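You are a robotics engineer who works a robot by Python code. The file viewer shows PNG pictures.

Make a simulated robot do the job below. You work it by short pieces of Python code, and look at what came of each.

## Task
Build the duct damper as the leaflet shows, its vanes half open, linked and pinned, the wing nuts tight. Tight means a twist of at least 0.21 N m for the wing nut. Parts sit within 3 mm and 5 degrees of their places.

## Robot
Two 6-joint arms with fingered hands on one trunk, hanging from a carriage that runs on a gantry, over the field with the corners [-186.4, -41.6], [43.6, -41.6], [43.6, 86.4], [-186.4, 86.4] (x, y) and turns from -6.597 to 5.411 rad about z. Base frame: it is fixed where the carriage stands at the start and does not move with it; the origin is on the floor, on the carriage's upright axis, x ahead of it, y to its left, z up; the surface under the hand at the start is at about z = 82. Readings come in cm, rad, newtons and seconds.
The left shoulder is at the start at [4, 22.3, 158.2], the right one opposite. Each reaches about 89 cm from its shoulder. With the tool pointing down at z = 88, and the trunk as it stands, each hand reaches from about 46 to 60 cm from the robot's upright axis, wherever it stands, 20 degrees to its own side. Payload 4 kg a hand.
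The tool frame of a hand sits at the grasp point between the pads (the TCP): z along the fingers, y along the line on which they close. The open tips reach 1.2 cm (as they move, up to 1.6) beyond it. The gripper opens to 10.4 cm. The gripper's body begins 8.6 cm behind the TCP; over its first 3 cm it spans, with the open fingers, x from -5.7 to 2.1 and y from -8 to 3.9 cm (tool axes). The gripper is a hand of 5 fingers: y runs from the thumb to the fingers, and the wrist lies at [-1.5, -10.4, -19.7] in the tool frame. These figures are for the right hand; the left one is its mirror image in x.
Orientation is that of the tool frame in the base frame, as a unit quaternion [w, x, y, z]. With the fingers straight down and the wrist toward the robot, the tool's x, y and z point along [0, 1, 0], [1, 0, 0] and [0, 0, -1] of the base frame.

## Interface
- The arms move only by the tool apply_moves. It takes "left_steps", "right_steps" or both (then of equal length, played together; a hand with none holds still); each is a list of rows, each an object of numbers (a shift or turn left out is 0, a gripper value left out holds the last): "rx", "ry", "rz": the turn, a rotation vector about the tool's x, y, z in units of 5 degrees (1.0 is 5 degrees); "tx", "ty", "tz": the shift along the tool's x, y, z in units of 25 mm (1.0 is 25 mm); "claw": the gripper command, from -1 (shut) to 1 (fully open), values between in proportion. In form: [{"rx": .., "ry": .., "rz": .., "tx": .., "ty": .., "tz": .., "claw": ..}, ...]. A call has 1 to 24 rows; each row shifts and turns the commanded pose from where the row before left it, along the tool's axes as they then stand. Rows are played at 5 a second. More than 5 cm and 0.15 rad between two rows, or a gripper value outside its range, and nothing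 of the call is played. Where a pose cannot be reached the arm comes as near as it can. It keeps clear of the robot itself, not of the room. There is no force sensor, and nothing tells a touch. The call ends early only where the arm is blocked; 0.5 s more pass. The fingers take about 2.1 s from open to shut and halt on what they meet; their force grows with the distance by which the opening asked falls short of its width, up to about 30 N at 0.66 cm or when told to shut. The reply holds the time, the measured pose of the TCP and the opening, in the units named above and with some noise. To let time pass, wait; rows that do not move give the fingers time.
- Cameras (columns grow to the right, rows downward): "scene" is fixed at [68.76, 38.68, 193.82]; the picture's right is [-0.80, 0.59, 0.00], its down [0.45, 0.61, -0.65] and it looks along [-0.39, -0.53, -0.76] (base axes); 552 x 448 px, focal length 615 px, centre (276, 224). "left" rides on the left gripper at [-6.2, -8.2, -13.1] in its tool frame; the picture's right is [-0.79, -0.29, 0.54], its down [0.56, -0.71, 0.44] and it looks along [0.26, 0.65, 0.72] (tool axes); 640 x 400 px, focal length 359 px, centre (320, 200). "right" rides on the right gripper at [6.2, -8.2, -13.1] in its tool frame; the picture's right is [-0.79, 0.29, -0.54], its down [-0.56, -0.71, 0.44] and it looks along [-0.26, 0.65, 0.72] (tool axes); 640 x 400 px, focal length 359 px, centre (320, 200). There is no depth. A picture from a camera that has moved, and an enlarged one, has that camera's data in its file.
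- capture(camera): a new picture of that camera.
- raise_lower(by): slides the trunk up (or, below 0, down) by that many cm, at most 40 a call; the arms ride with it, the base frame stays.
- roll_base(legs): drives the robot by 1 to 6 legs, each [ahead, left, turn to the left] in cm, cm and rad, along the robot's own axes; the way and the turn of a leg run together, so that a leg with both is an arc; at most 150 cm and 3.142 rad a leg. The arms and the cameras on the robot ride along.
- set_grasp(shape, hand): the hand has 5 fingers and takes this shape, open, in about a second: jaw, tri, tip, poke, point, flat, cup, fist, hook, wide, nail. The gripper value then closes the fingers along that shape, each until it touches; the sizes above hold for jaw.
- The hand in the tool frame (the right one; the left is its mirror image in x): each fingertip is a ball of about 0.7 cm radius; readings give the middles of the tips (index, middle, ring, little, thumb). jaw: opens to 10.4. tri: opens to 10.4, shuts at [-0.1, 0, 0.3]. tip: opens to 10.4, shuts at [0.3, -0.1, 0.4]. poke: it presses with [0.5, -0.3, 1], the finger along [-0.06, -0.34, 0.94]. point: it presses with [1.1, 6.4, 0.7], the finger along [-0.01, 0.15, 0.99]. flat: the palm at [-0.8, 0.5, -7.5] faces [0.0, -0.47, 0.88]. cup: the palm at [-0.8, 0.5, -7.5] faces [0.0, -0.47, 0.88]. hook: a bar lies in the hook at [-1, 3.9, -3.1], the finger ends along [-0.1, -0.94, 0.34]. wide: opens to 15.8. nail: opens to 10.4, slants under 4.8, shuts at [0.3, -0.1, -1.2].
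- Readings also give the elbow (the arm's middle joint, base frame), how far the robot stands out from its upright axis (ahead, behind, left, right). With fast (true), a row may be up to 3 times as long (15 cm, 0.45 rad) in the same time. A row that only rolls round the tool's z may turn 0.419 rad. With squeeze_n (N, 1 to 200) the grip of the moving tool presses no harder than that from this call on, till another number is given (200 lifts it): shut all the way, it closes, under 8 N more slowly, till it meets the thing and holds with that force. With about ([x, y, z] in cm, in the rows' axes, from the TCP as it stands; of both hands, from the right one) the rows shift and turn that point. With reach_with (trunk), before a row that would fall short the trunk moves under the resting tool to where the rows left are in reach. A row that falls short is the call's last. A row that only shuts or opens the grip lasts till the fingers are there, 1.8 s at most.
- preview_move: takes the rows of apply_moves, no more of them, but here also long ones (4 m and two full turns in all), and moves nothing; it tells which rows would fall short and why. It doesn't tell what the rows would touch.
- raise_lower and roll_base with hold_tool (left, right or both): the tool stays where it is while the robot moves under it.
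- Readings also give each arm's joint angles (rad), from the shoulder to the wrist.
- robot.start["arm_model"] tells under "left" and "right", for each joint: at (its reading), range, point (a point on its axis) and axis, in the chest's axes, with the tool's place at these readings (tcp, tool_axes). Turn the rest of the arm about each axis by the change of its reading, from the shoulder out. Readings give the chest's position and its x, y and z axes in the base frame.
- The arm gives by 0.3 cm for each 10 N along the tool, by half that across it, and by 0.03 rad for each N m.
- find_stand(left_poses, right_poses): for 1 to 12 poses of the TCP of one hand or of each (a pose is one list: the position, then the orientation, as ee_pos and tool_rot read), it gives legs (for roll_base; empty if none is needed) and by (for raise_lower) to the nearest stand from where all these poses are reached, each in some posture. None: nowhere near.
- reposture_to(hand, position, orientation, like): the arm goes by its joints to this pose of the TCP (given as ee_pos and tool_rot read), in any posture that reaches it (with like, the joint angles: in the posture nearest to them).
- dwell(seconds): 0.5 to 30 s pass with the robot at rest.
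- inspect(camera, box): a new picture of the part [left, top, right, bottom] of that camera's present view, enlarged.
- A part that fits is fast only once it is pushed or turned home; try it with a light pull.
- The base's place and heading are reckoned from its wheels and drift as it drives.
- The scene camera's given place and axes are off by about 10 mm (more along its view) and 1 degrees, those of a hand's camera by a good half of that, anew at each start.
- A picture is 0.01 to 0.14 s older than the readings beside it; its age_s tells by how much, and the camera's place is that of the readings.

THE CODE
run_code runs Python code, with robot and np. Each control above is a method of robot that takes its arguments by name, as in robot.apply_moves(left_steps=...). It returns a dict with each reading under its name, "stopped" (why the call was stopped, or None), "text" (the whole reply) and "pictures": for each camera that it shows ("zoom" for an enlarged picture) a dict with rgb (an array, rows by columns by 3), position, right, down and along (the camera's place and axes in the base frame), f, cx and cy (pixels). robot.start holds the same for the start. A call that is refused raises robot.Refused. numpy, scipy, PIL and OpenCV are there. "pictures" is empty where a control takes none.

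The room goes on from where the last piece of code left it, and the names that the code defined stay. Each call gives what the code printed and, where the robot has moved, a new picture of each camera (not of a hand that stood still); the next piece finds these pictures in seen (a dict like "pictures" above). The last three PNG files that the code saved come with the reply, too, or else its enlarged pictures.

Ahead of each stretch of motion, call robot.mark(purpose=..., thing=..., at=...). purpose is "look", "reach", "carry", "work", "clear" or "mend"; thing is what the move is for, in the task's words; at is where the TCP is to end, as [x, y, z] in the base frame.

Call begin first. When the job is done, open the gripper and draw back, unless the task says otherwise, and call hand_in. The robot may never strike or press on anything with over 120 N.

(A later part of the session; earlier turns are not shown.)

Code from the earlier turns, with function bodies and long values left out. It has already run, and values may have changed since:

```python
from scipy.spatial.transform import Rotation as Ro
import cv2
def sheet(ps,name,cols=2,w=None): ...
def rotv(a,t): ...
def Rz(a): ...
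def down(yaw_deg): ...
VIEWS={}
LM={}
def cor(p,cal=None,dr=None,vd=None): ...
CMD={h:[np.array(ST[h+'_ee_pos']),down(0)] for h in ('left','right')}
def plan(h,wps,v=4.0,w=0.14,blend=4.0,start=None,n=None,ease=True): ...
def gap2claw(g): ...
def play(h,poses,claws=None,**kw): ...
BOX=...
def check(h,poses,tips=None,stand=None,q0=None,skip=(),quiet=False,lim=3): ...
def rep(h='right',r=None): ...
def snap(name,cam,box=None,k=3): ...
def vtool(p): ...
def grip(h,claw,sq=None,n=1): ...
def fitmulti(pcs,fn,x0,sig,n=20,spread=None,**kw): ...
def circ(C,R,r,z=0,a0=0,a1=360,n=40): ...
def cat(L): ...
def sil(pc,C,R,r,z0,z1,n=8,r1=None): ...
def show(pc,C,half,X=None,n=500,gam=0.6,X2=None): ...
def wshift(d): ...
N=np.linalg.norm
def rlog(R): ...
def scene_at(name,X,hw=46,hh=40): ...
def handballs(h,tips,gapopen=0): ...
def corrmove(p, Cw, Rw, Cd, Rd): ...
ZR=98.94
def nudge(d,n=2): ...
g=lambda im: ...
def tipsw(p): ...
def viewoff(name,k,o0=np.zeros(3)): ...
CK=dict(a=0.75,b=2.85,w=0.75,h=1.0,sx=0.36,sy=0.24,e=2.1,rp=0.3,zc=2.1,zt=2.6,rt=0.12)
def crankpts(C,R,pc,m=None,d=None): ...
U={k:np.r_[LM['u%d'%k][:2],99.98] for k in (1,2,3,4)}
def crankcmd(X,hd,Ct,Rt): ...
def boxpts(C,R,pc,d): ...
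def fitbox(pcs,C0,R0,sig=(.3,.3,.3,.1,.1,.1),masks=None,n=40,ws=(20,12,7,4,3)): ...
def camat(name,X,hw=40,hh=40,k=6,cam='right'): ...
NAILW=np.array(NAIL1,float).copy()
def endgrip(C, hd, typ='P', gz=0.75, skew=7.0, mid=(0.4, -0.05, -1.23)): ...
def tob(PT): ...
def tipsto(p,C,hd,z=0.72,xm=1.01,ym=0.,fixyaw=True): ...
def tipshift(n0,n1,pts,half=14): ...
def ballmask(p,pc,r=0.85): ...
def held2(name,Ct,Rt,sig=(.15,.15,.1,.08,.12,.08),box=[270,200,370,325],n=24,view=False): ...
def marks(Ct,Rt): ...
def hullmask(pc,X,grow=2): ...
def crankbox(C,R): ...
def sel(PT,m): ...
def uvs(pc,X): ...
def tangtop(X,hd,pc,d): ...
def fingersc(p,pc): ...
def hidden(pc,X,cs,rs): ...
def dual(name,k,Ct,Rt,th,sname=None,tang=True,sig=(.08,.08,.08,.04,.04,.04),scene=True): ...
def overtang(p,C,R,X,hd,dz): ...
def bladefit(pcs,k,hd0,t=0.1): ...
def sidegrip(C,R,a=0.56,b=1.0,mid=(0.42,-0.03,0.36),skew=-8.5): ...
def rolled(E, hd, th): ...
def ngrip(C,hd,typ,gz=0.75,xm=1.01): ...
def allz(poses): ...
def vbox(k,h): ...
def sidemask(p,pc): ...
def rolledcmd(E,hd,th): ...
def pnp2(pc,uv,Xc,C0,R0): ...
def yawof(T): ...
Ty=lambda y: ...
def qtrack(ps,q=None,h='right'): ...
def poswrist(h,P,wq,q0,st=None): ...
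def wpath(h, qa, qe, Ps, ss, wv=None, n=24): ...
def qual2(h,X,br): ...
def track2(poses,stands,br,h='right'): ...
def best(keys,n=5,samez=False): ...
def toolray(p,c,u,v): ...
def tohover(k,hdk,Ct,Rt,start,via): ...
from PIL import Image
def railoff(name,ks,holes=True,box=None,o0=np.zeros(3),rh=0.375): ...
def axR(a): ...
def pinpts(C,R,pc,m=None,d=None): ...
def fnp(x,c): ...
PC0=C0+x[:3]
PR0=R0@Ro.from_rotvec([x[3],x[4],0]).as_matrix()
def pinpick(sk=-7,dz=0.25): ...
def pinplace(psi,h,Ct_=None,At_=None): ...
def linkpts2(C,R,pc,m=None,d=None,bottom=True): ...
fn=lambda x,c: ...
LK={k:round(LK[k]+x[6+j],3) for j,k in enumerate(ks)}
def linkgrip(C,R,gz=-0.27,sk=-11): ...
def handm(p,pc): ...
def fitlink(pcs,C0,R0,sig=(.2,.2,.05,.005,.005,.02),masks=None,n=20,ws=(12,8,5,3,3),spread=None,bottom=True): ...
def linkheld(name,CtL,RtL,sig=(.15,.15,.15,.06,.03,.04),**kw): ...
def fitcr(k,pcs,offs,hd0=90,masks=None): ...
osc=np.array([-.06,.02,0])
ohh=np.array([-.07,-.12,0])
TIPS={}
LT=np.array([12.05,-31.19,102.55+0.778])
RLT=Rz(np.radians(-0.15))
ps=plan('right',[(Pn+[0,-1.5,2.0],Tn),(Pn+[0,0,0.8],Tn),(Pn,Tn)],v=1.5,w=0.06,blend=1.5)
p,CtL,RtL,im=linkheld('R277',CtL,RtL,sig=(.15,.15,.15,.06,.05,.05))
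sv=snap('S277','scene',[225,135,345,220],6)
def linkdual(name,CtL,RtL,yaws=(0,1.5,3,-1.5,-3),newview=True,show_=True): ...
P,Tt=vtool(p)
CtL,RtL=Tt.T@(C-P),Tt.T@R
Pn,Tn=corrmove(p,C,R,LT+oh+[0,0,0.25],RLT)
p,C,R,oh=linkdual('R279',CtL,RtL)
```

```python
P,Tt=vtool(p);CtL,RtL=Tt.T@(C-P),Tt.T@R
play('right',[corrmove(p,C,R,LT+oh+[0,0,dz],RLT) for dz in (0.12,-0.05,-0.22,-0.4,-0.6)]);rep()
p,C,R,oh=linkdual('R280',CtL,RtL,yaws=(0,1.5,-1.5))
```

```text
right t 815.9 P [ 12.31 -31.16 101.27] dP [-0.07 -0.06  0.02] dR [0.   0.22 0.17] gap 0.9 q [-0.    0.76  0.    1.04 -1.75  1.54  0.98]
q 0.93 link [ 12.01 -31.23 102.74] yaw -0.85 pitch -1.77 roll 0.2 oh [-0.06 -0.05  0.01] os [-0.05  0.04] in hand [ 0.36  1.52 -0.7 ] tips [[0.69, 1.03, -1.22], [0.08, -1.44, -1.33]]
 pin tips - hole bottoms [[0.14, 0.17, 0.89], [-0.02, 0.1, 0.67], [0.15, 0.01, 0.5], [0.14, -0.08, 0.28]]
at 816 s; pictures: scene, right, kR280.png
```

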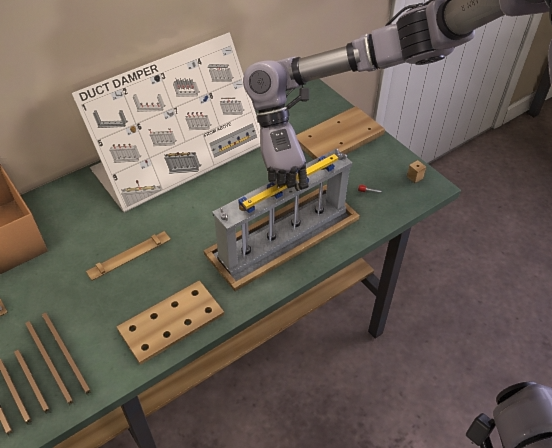

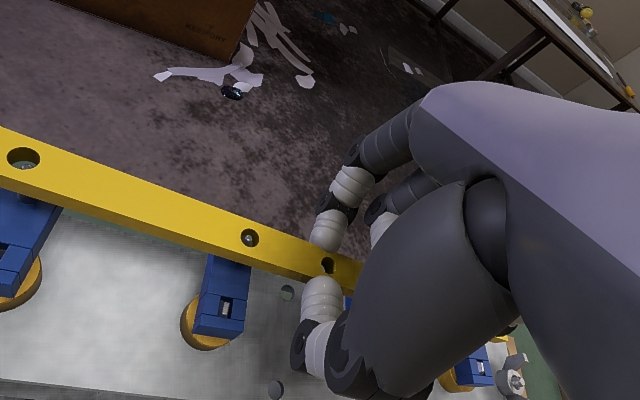

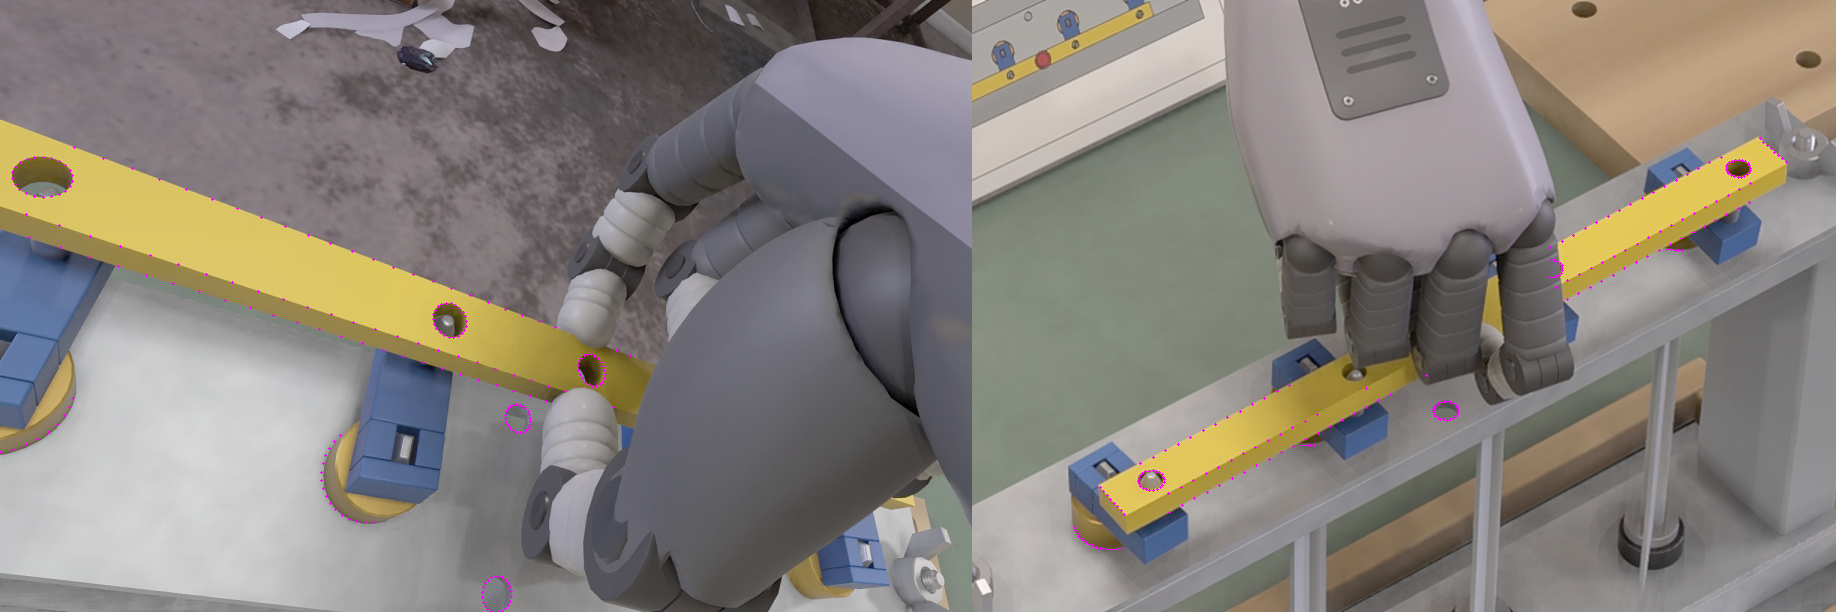

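```python
P,Tt=vtool(p);CtL,RtL=Tt.T@(C-P),Tt.T@R
P0,T0=CMD['right'];play('right',[(P0+wshift([dx,dy,dz]),T0) for dx,dy,dz in ((0.1,0,-0.12),(0.11,-0.01,-0.4),(0.11,-0.02,-0.7),(0.11,-0.03,-0.93))]);rep()
p,C,R,oh=linkdual('R281',CtL,RtL,yaws=(0,1.))
```

```text
right t 817.0 P [ 12.47 -31.15 100.36] dP [-0.01 -0.02  0.05] dR [0.01 0.13 0.14] gap 0.92 q [ 0.01  0.74  0.    1.   -1.77  1.53  0.96]
q 0.84 link [ 12.12 -31.15 101.89] yaw -0.19 pitch 0.16 roll -1.7 oh [-0.04 -0.11 -0.05] os [-0.06  0.03] in hand [-1.86 -1.85  0.67] tips [[0.69, 1.03, -1.22], [0.08, -1.44, -1.33]]
 pin tips - hole bottoms [[-0.01, -0.02, 1.38], [-0.16, -0.01, 1.4], [0.01, -0.01, 1.46], [0.0, -0.02, 1.48]]
at 817 s; pictures: scene, right, kR281.png
```

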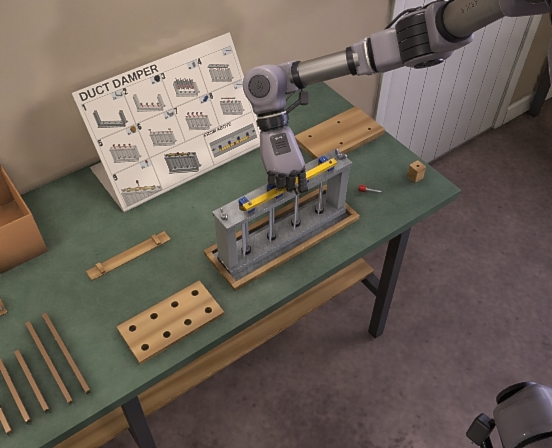

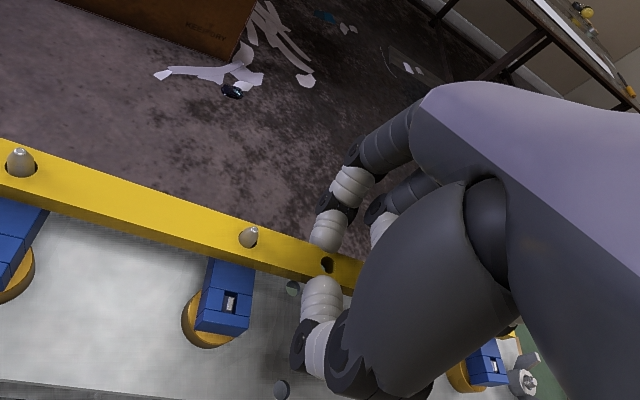

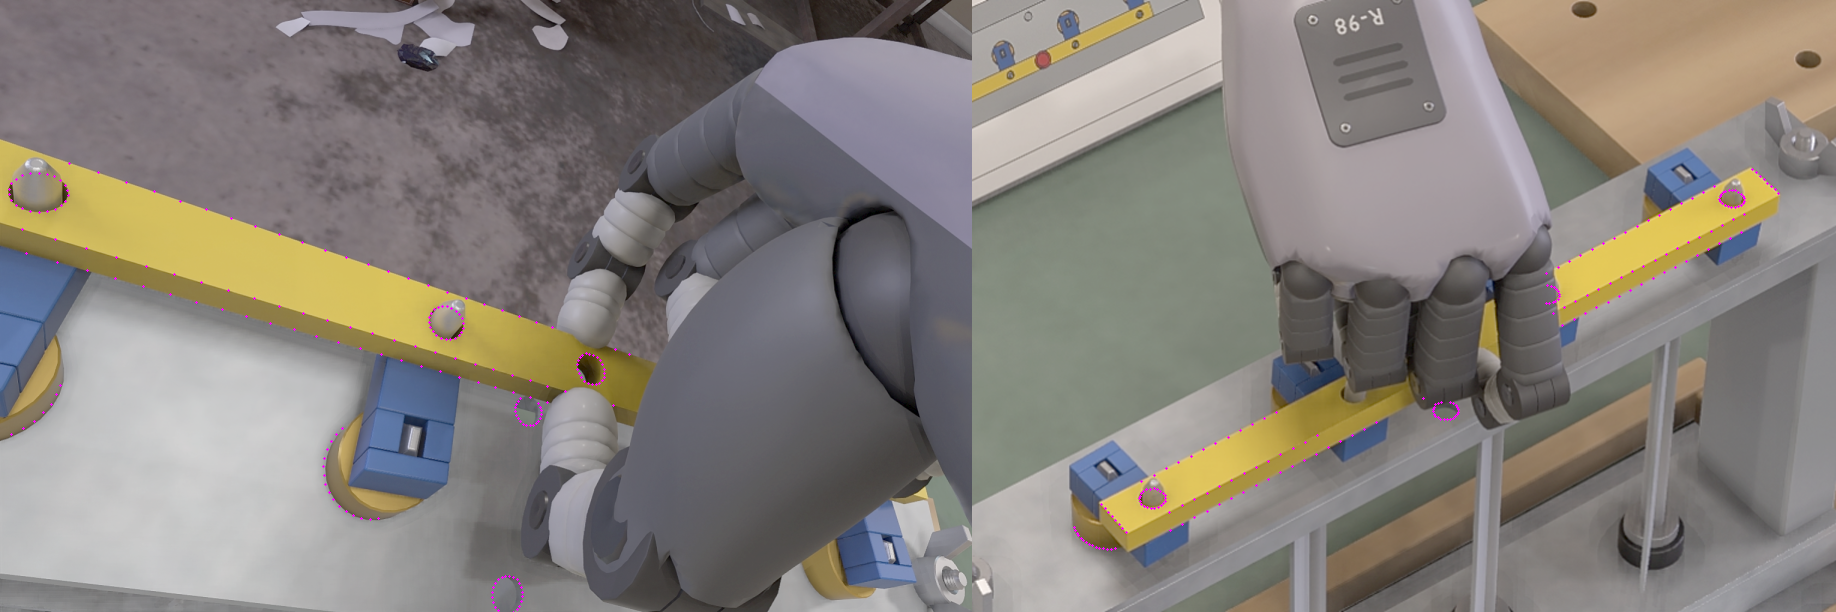

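```python
nudge([-0.02,-0.08,-0.13],1)
robot.mark(purpose='clear',thing='yellow link',at=[12.5,-31.2,105])
grip('right',gap2claw(2.9));P0,T0=CMD['right']
play('right',plan('right',[(P0+[0,0,4.5],T0)],v=2.0));rep()
p=snap('R282','right',[0,60,540,400],3);P,Tt=vtool(p);C0=np.array([12.08,-31.3,101.8]);
p,C,R,oh=linkdual('R282',Tt.T@(C0-P),Tt.T@RLT,yaws=(0,))
sv=scene_at('S282p',PC0,25,22);c=cor(sv)
def fitpin(pcs,C0,R0,sig=(.2,.2,.03,.05,.05),masks=None,offs=None,n=20,ws=(12,8,5,3,3)):
    ds={id(c):R0.T@(c['position']-C0) for c in pcs};offs=offs or [np.zeros(3)]*len(pcs);pose=lambda x:(C0+x[:3],R0@Ro.from_rotvec([x[3],x[4],0]).as_matrix())
    def fn(x,c):
        i=[j for j,a in enumerate(pcs) if a is c][0];C,R=pose(x);return pinpts(C+offs[i],R,c,d=ds[id(c)])
    x,q,sd=fitmulti(pcs,fn,np.zeros(5),sig,n=n,spread=np.array(sig)*.4,masks=masks,gmin=0.008,ws=ws);C,R=pose(x)
    print('pin q %.2f'%q,C,'axis',R[:,2].round(3),'hd %.1f'%np.degrees(np.arctan2(R[1,2],R[0,2])),'sd',sd[:3].round(2),np.degrees(sd[3:]).round(1))
    return C,R,[show(c,C-R[:,2],3.6,fn(x,c)[0],600) for c in pcs]
Cp,Rp,ims=fitpin([c],PC0,PR0,sig=(.2,.2,.02,.005,.05));sheet(ims,'k290.png')
```

```text
right t 820.2 P [ 12.26 -31.29 104.76] dP [-0.2  -0.08  0.08] dR [-0.16  0.2   0.16] gap 2.99 q [-0.04  0.82  0.    1.15 -1.68  1.55  1.07]
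q 0.89 link [ 12.11 -31.13 101.8 ] yaw -0.34 pitch 0.17 roll -6.3 oh [-0.12 -0.07  0.03] os [-0.05  0.03] in hand [-6.32 -0.16 -0.2 ] tips [[0.85, 2.09, -1.16], [0.08, -2.25, -1.3]]
 pin tips - hole bottoms [[0.0, 0.06, 1.46], [-0.15, 0.05, 1.48], [0.02, 0.02, 1.55], [0.01, -0.0, 1.56]]
pin q 0.76 [-13.36 -33.15  82.82] axis [ 0.65 -0.76 -0.  ] hd -49.5 sd [0.03 0.02 0.02] [0.3 0.7]
at 820 s; pictures: scene, right, kR282.png, k290.png
```

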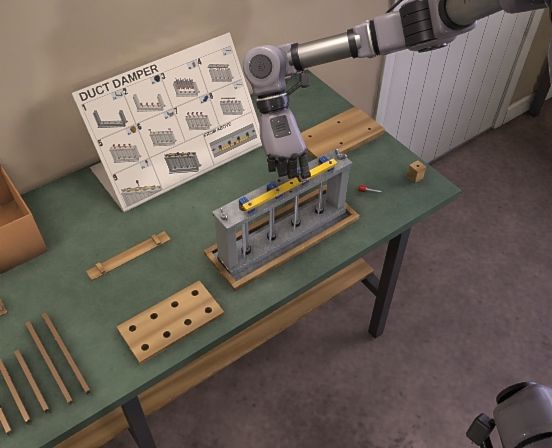

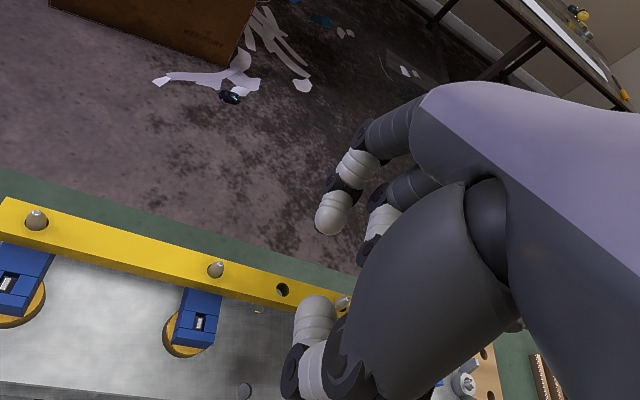

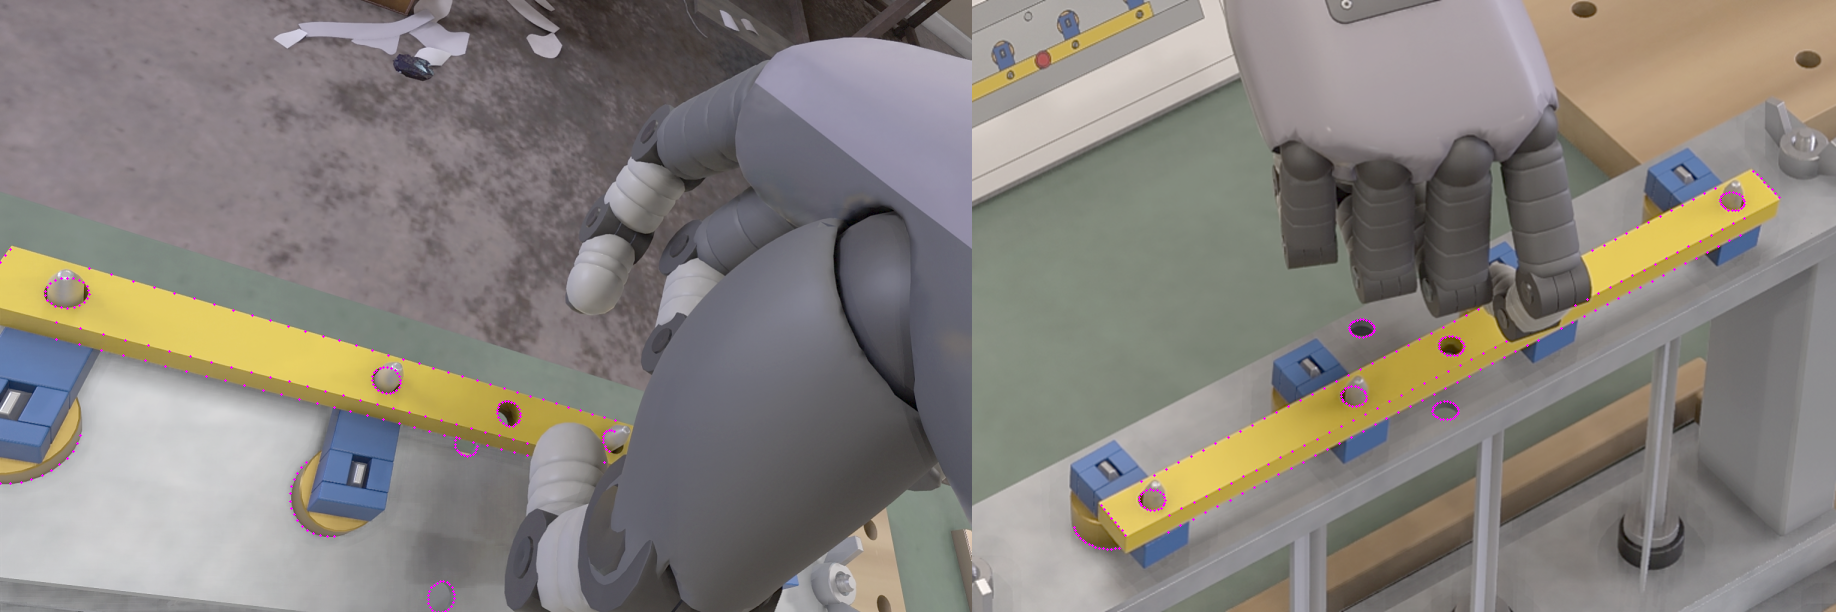

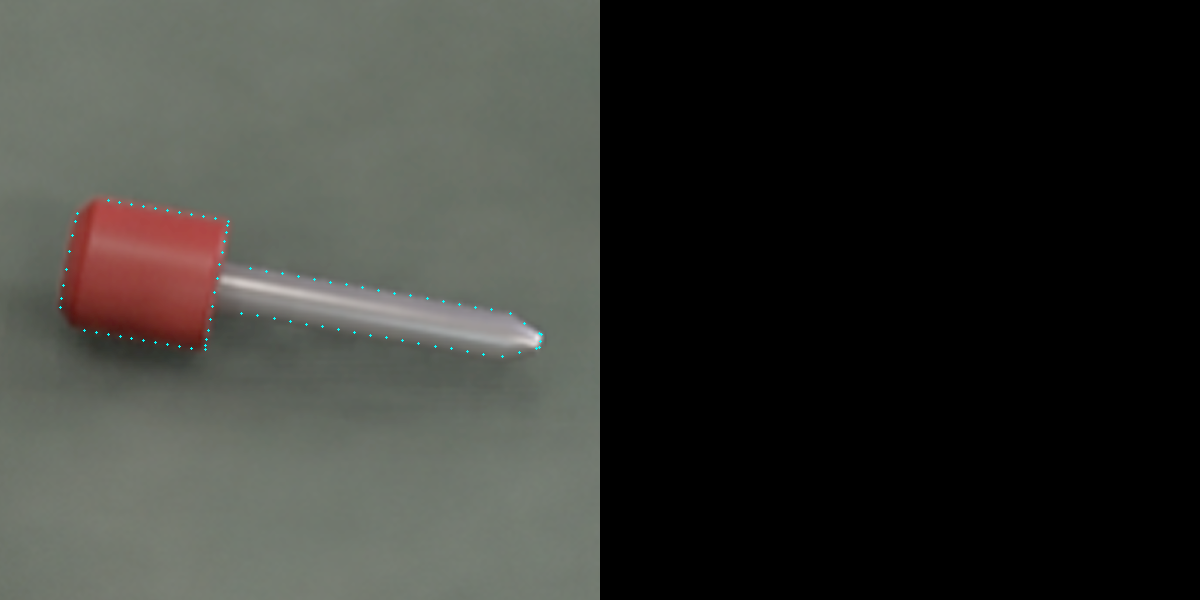

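```python
pa=snap('R283a','right',[0,185,130,340],6);pb=snap('R283b','right',[140,240,310,370],6)
s1=snap('S283a','scene',[232,188,292,222],6);s2=snap('S283b','scene',[290,148,350,190],6)
Image.fromarray(np.hstack([g(pa['rgb']),np.pad(g(pb['rgb']),((0,150),(0,0),(0,0)))])).save('k291.png')
Image.fromarray(np.hstack([np.pad(cv2.resize(g(s1['rgb']),None,fx=2.5,fy=2.5,interpolation=cv2.INTER_CUBIC),((0,120),(0,0),(0,0))),cv2.resize(g(s2['rgb']),None,fx=2.5,fy=2.5,interpolation=cv2.INTER_CUBIC)])).save('k292.png')
```

```text
at 820 s; pictures: k291.png, k292.png
```

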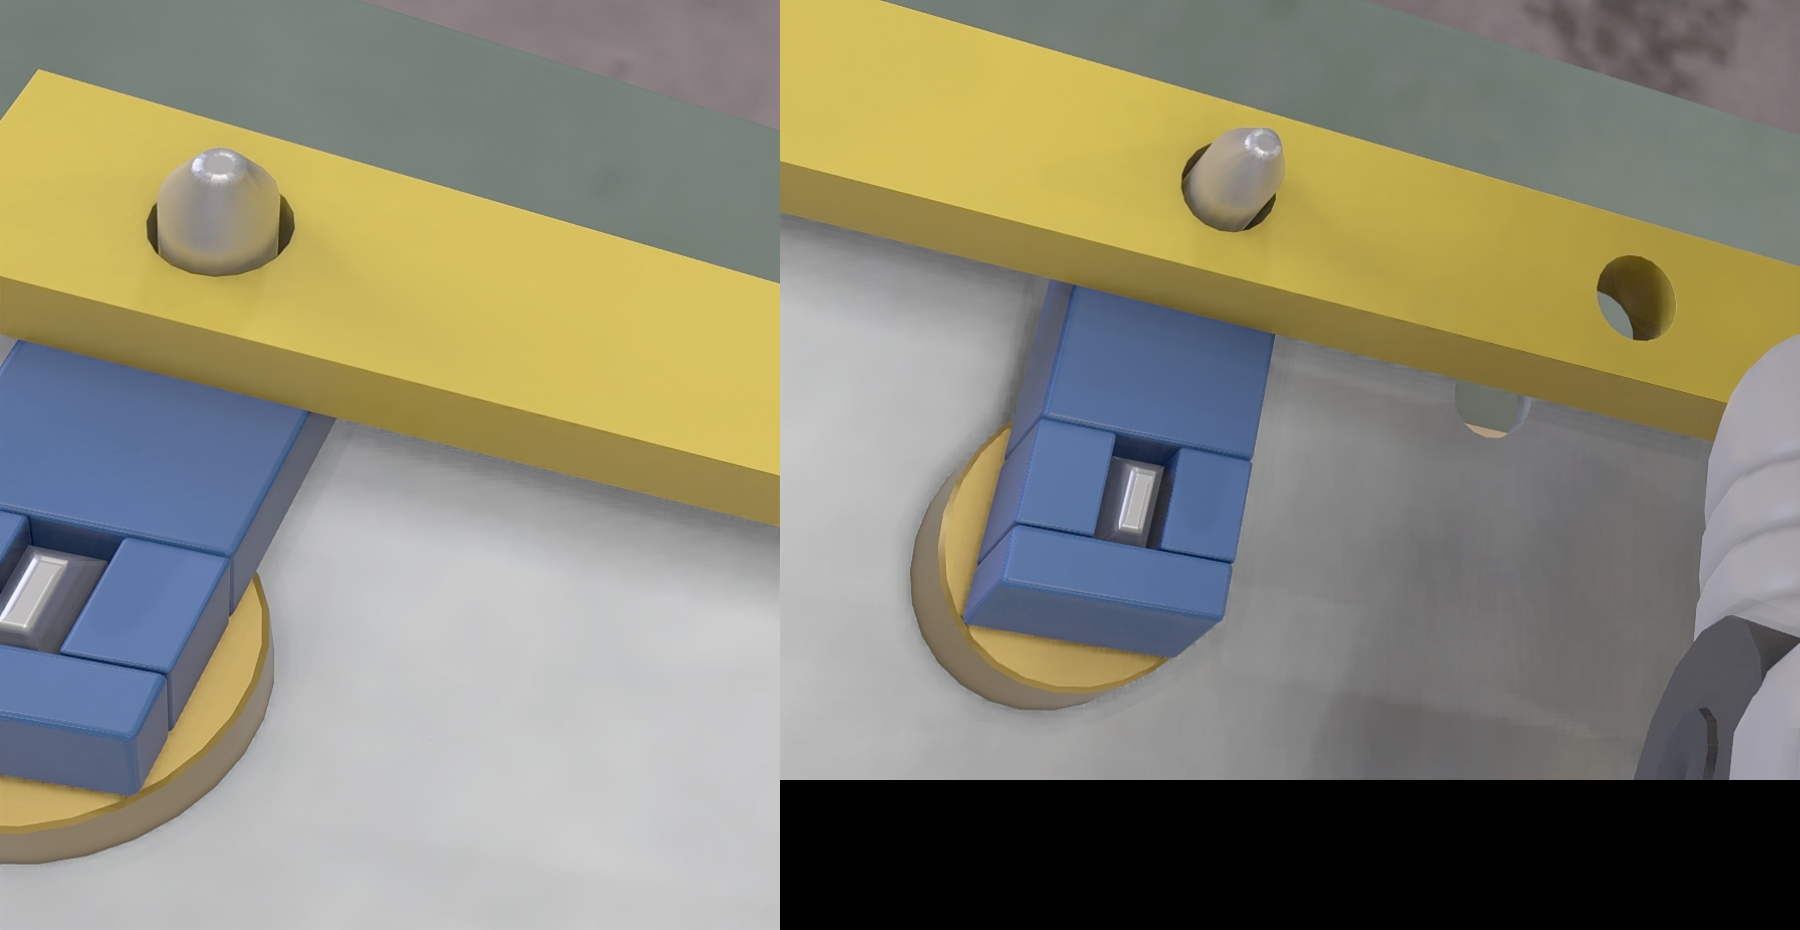

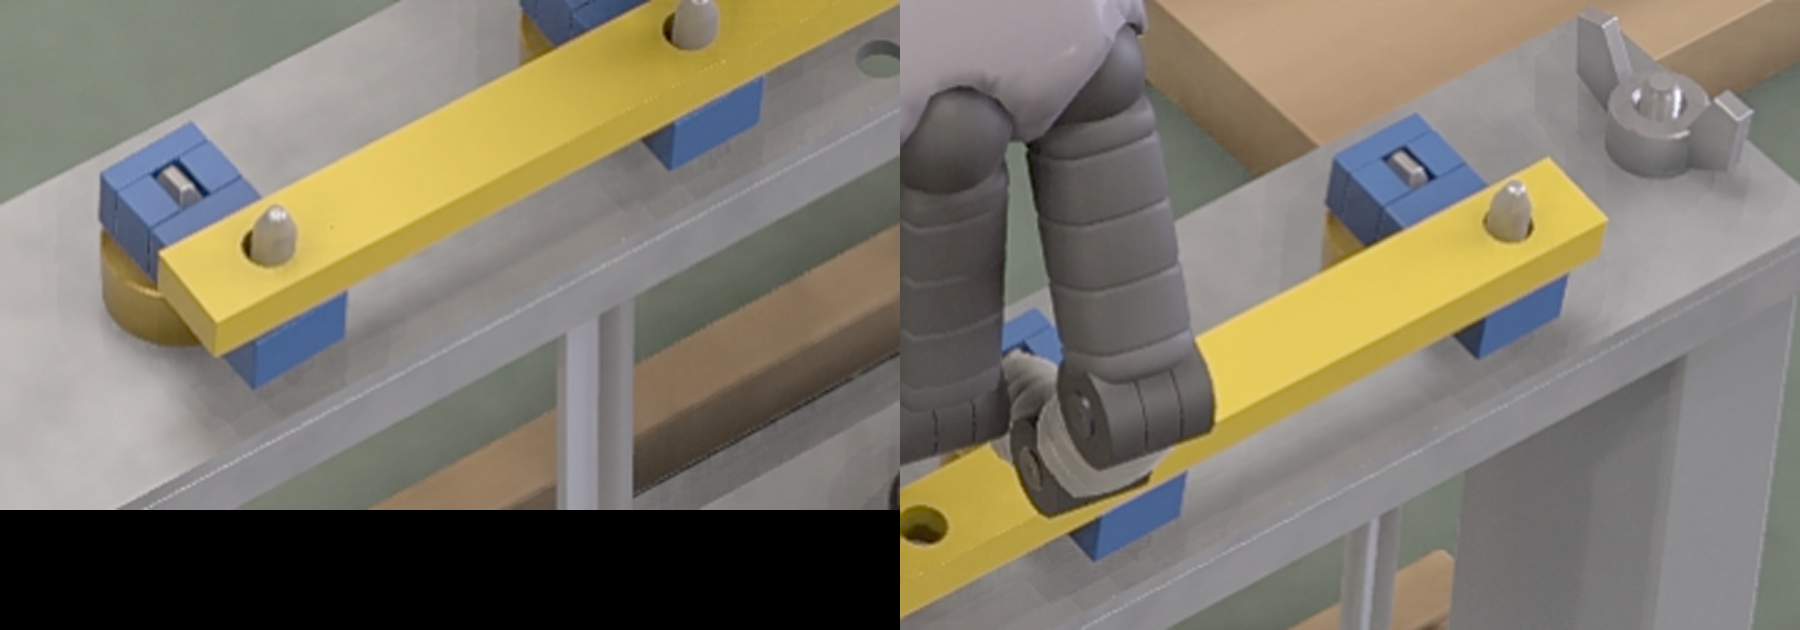

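```python
CLk,RLk=C-oh,R.copy();ohh=oh.copy()
def fitcr2(k,pcs,offs,CLk,RLk,hide=None):
    C0=U[k]+[0,0,.05];R0=Rz(np.pi/2)@rotv(np.array([0,1.,0]),np.radians(4));ds={id(c):R0.T@(c['position']-C0) for c in pcs}
    pose=lambda x:(C0+x[:3],R0@Ro.from_rotvec(x[3:6]).as_matrix())
    def pts(x,c,i):
        C,R=pose(x);C=C+offs[i];Pn=C+R[:,0]*CK['e'];d=ds[id(c)];az=np.degrees(np.arctan2(d[1],d[0]-CK['e']))
        return crankpts(C,R,c,d=d),cat(sil(c,Pn,R,CK['rp'],1.95,CK['zc'],5)+sil(c,Pn,R,CK['rp'],CK['zc'],CK['zt'],4,CK['rt'])+[circ(Pn,R,CK['rt']*.8,CK['zt'],0,n=10)])
    keep=[]
    for i,c in enumerate(pcs):
        a,b_=pts(np.zeros(6),c,i);box=[CLk+offs[i]+RLk@[s*LK['hl'],t*LK['hw'],z] for s in(-1,1) for t in(-1,1) for z in(0,-LK['th'])]
        box=[CLk+offs[i]+RLk@[(U[k][0]-12.11)+s*4,t*LK['hw'],z] for s in(-1,1) for t in(-1,1) for z in(0,-LK['th'])]
        m=np.r_[~hullmask(c,box,3)(uvs(c,a[0]))&((a[0]-C0-offs[i])@R0[:,2]<1.2),np.ones(len(b_[0]),bool)]
        if hide is not None and c['cam']=='scene': m&=~hidden(c,np.r_[a[0],b_[0]],*hide)
        keep.append(m)
    def fn(x,c):
        i=[j for j,a in enumerate(pcs) if a is c][0];return sel(cat(pts(x,c,i)),keep[i])
    S=[.08,.08,.08,.03,.06,.05];x,q,sd=fitmulti(pcs,fn,np.zeros(6),S,n=30,spread=np.array(S)*.5,gmin=0.006,ws=(8,5,3,3));C,R=pose(x);e=np.degrees(rlog(Rz(-np.pi/2)@R))
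    print('crank',k,'q %.2f'%q,'d',C-U[k],'roll/pitch/yaw',e.round(1),'total %.1f'%N(e),'sd',np.degrees(sd[3:]).round(1),'tip',C+R@[CK['e'],0,CK['zt']])
    return C,R,[show(c,C+R@[1,0,1]+o,2.6,fn(x,c)[0],450) for c,o in zip(pcs,offs)]
P,Tt=vtool(p);HB=np.array([P+Tt@b for b,r,n in handballs('right',p['tips'])]);HR=np.array([r+.15 for b,r,n in handballs('right',p['tips'])]);cs=cor(VIEWS['S282']);osc=np.array([-.05,.03,0]);ims=[]
for k,pcs in ((1,[cs]),(2,[cs]),(3,[cor(pb),cs]),(4,[cor(pa),cs])):
    _,_,im=fitcr2(k,pcs,[osc if c is cs else ohh for c in pcs],CLk,RLk,(HB,HR));ims+=im
Image.fromarray(np.vstack([np.hstack(ims[:3]),np.hstack(ims[3:])])).save('k293.png')
print([k for k in VIEWS if 'leaf' in k.lower() or 'LF' in k])
```

```text
crank 1 q 0.98 d [ 0.01 -0.08  0.1 ] roll/pitch/yaw [-0.2  6.1  2.4] total 6.6 sd [0.8 0.7 0.5] tip [ 22.52 -31.14 102.5 ]
crank 2 q 0.97 d [-0.05 -0.03  0.1 ] roll/pitch/yaw [-1.   5.4  1.1] total 5.6 sd [0.8 0.6 0.6] tip [ 15.48 -31.1  102.53]
crank 3 q 0.82 d [ 0.01 -0.02  0.19] roll/pitch/yaw [0.3 6.9 0.4] total 6.9 sd [0.2 0.3 0.2] tip [  8.62 -31.01 102.56]
crank 4 q 0.74 d [ 0.01 -0.02  0.15] roll/pitch/yaw [-0.1  7.   0.4] total 7.0 sd [0.2 0.4 0.2] tip [  1.6  -31.   102.52]
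[]
at 820 s; pictures: k293.png
```

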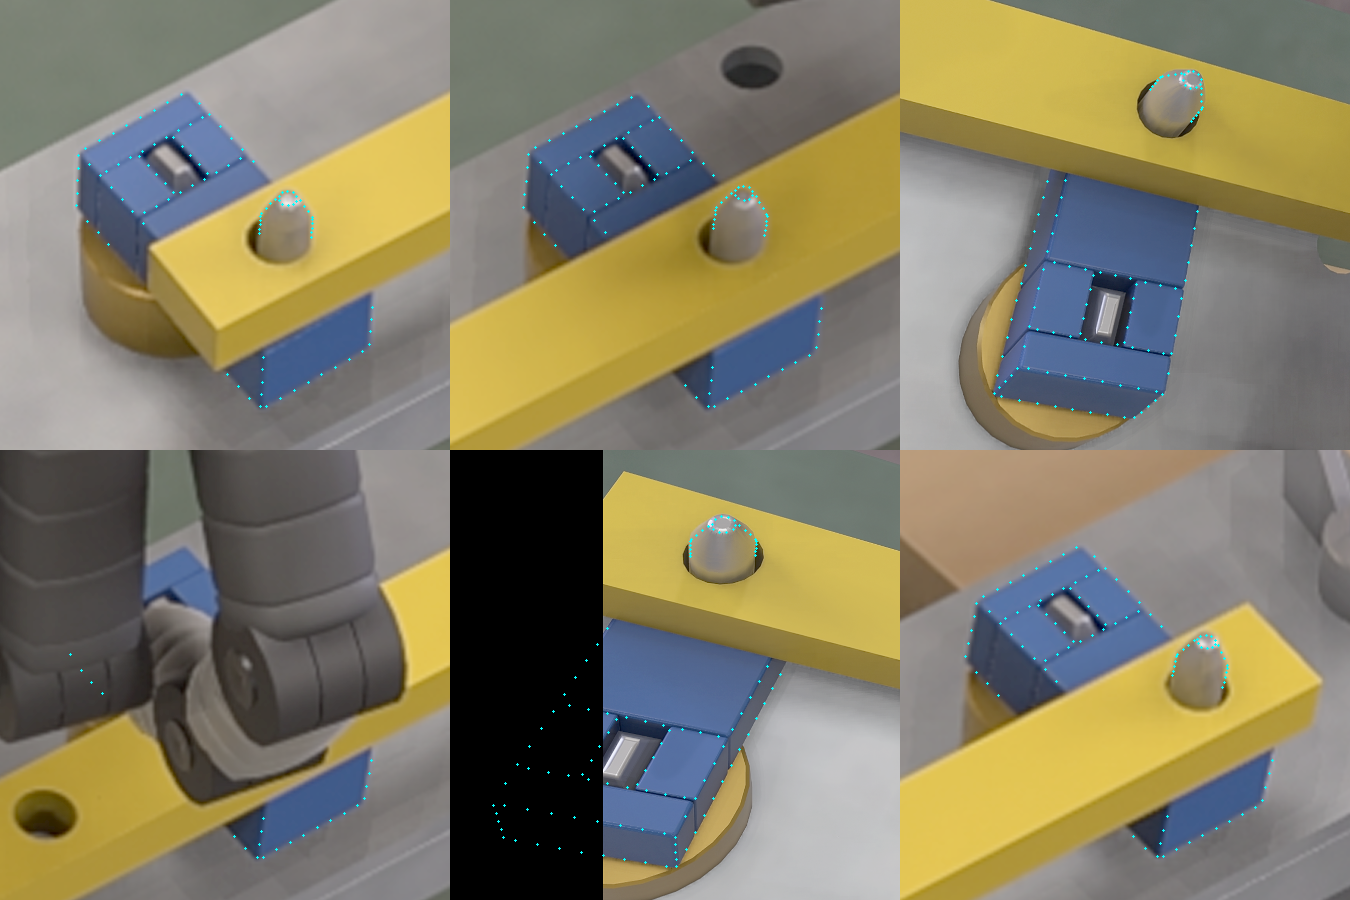

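```python
a=snap('S284a','scene',[150,95,265,185],6);b=snap('S284b','scene',[85,60,200,150],6);c_=snap('S284c','scene',[105,140,220,215],6)
f=lambda p:cv2.resize(p['rgb'],None,fx=2,fy=2,interpolation=cv2.INTER_CUBIC)
Image.fromarray(f(a)).save('k294.png');Image.fromarray(f(b)).save('k295.png');Image.fromarray(f(c_)).save('k296.png')
print([k for k in VIEWS][:60])
```

```text
['S0', 'R0', 'R1', 'R2', 'R3', 'R4', 'R5', 'R6', 'R7', 'S3', 'R8', 'R9', 'R9b', 'R10', 'R11', 'S4', 'R12', 'R12b', 'R13', 'R14', 'R15', 'R15b', 'R16', 'R17', 'S5', 'R18', 'R19', 'R20', 'R21', 'R22', 'S6', 'S7', 'R23', 'R24', 'R25', 'R26', 'S8', 'R27', 'R27b', 'S9', 'R28', 'R29', 'R30', 'R31', 'S10', 'R31b', 'R32', 'S11', 'R33', 'R33s', 'R34', 'R34s', 'R35', 'R35s', 'R36', 'R36s', 'S12', 'R37', 'R38', 'R39']
at 820 s; pictures: k294.png, k295.png, k296.png
```

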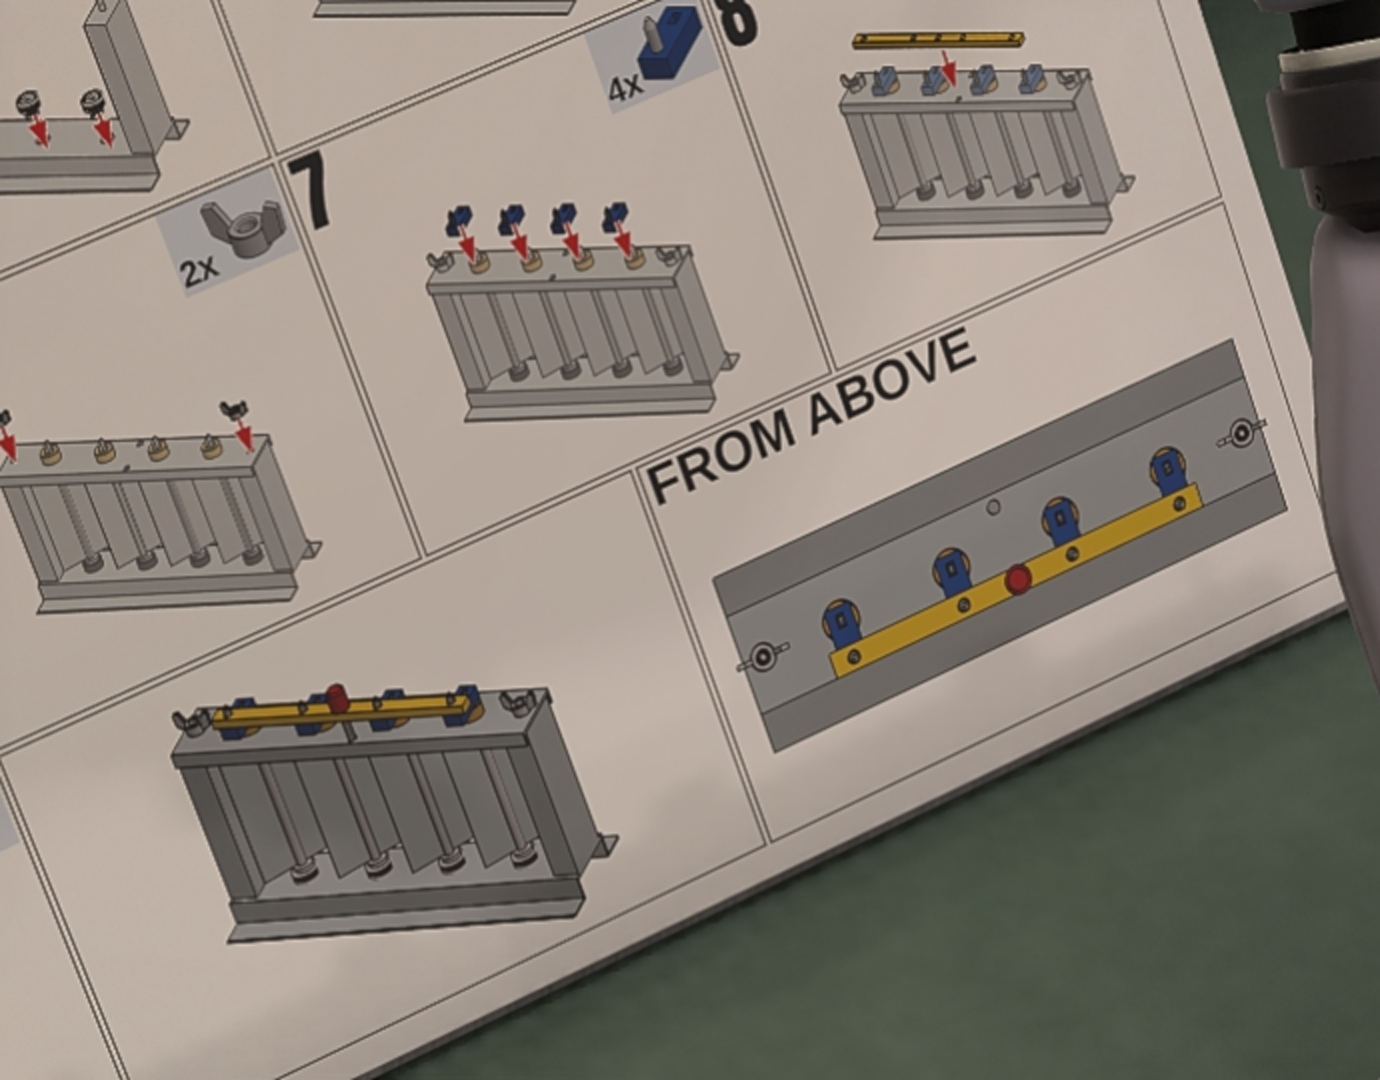

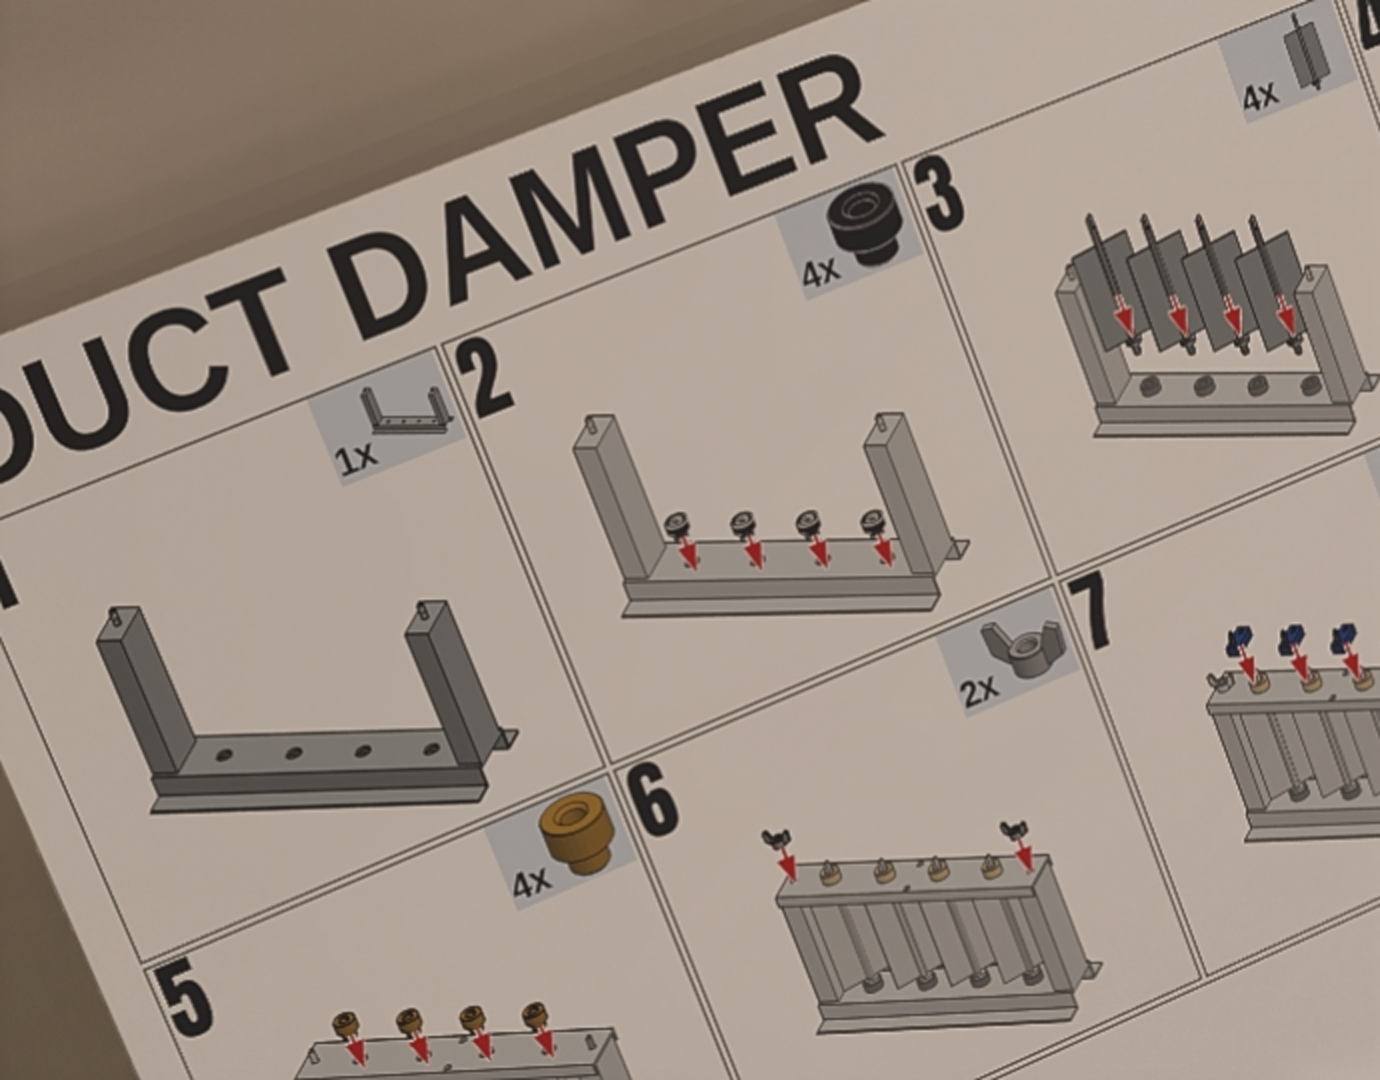

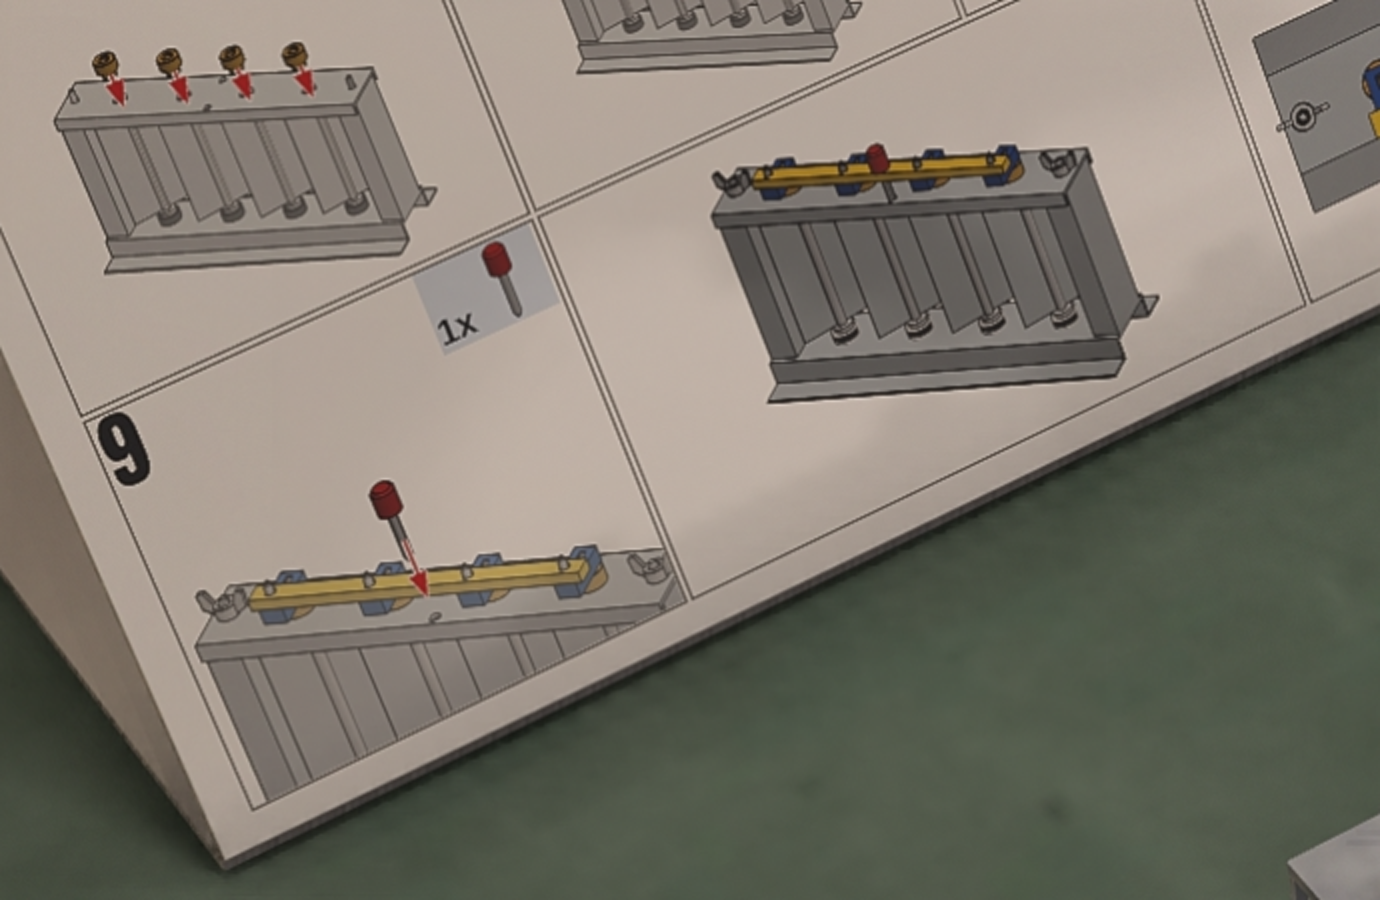

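```python
BOX['linkT']=([0.3,-31.95,100.9],[23.95,-30.4,101.9]);BOX.pop('link',None)
TB=np.array([0.06,-3.07,-1.33]);Tpr=down(86)@rotv(np.array([1.,0,0]),np.radians(-1.5))
def thumbat(k,y,z,dx=0): return tob((np.array([U[k][0]+dx,y,z])+ohh*[1,1,0]-Tpr@TB,Tpr))
for k in (1,2,3,4): check('right',[thumbat(k,-34.4,101.6)],tips=NAILW,lim=1.5)
robot.mark(purpose='mend',thing='seat the drooping cranks on their bushes',at=[22.7,-31.4,100.3])
Pn,Tn=thumbat(1,-34.5,102.6)
ps=plan('right',[(Pn+[-2,0,3],Tn),(Pn,Tn)],v=2.5,w=0.08,blend=2);check('right',ps,tips=NAILW)
play('right',ps,[gap2claw(4.6)]*len(ps));rep()
p=snap('R285','right',[220,220,380,380],5);sv=snap('S285','scene',[222,170,282,222],6)
print(p['tips'][[0,4]],tipsw(p)[[0,4]]);o=viewoff('R285',1)
sheet([g(p['rgb']),cv2.resize(g(sv['rgb']),None,fx=2.2,fy=2.2,interpolation=cv2.INTER_CUBIC)],'k297.png')
```

```text
rows 1 ikerr 0.00 maxdq 0.57 qend [ 0.47  0.55  0.    0.59 -2.14  1.67  0.72] min|q6| 1.67 margin 0.33(j6) [(-0.4, 'crankT1', 'tip4', 0), (-0.1, 'shaft1', 'tip4', 0), (0.2, 'pinT1', 'f1', 0), (0.6, 'linkT', 'f1', 0), (0.8, 'bush1', 'tip4', 0)]
rows 1 ikerr 0.00 maxdq 0.31 qend [ 0.21  0.66  0.    0.84 -1.96  1.68  0.77] min|q6| 1.68 margin 0.33(j6) [(-0.4, 'crankT2', 'tip4', 0), (-0.1, 'shaft2', 'tip4', 0), (0.2, 'pinT2', 'f1', 0), (0.6, 'linkT', 'f1', 0), (0.8, 'bush2', 'tip4', 0)]
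rows 1 ikerr 0.01 maxdq 0.30 qend [-0.02  0.77  0.    1.   -1.78  1.62  0.77] min|q6| 1.62 margin 0.39(j6) [(-0.4, 'crankT3', 'tip4', 0), (-0.1, 'shaft3', 'tip4', 0), (0.2, 'pinT3', 'f1', 0), (0.6, 'linkT', 'f1', 0), (0.9, 'bush3', 'tip4', 0)]
rows 1 ikerr 0.00 maxdq 0.36 qend [-0.26  0.88  0.    1.09 -1.59  1.52  0.71] min|q6| 1.52 margin 0.49(j6) [(-0.4, 'crankT4', 'tip4', 0), (-0.1, 'shaft4', 'tip4', 0), (0.2, 'pinT4', 'f1', 0), (0.6, 'linkT', 'f1', 0), (0.8, 'bush4', 'tip4', 0)]
rows 7 ikerr 0.00 maxdq 0.11 qend [ 0.45  0.56  0.    0.64 -2.13  1.7   0.75] min|q6| 1.59 margin 0.26(j6) [(0.6, 'crankT1', 'tip4', 6), (0.7, 'shaft1', 'tip4', 6), (1.0, 'pinT1', 'f1', 6), (1.2, 'linkT', 'tip0', 6), (1.8, 'bush1', 'tip4', 6)]
right t 822.2 P [ 22.78 -31.49 101.46] dP [-0.02 -0.01  0.11] dR [0.   0.1  0.13] gap 4.34 q [ 0.45  0.56  0.    0.64 -2.13  1.7   0.75]
[[ 0.86  2.82 -1.23]
 [ 0.   -3.13 -1.25]] [[ 22.08 -28.66 102.77]
 [ 22.54 -34.65 102.63]]
bush q 0.55 [ 0.02 -0.04  0.  ]
at 822 s; pictures: scene, right, k297.png
```

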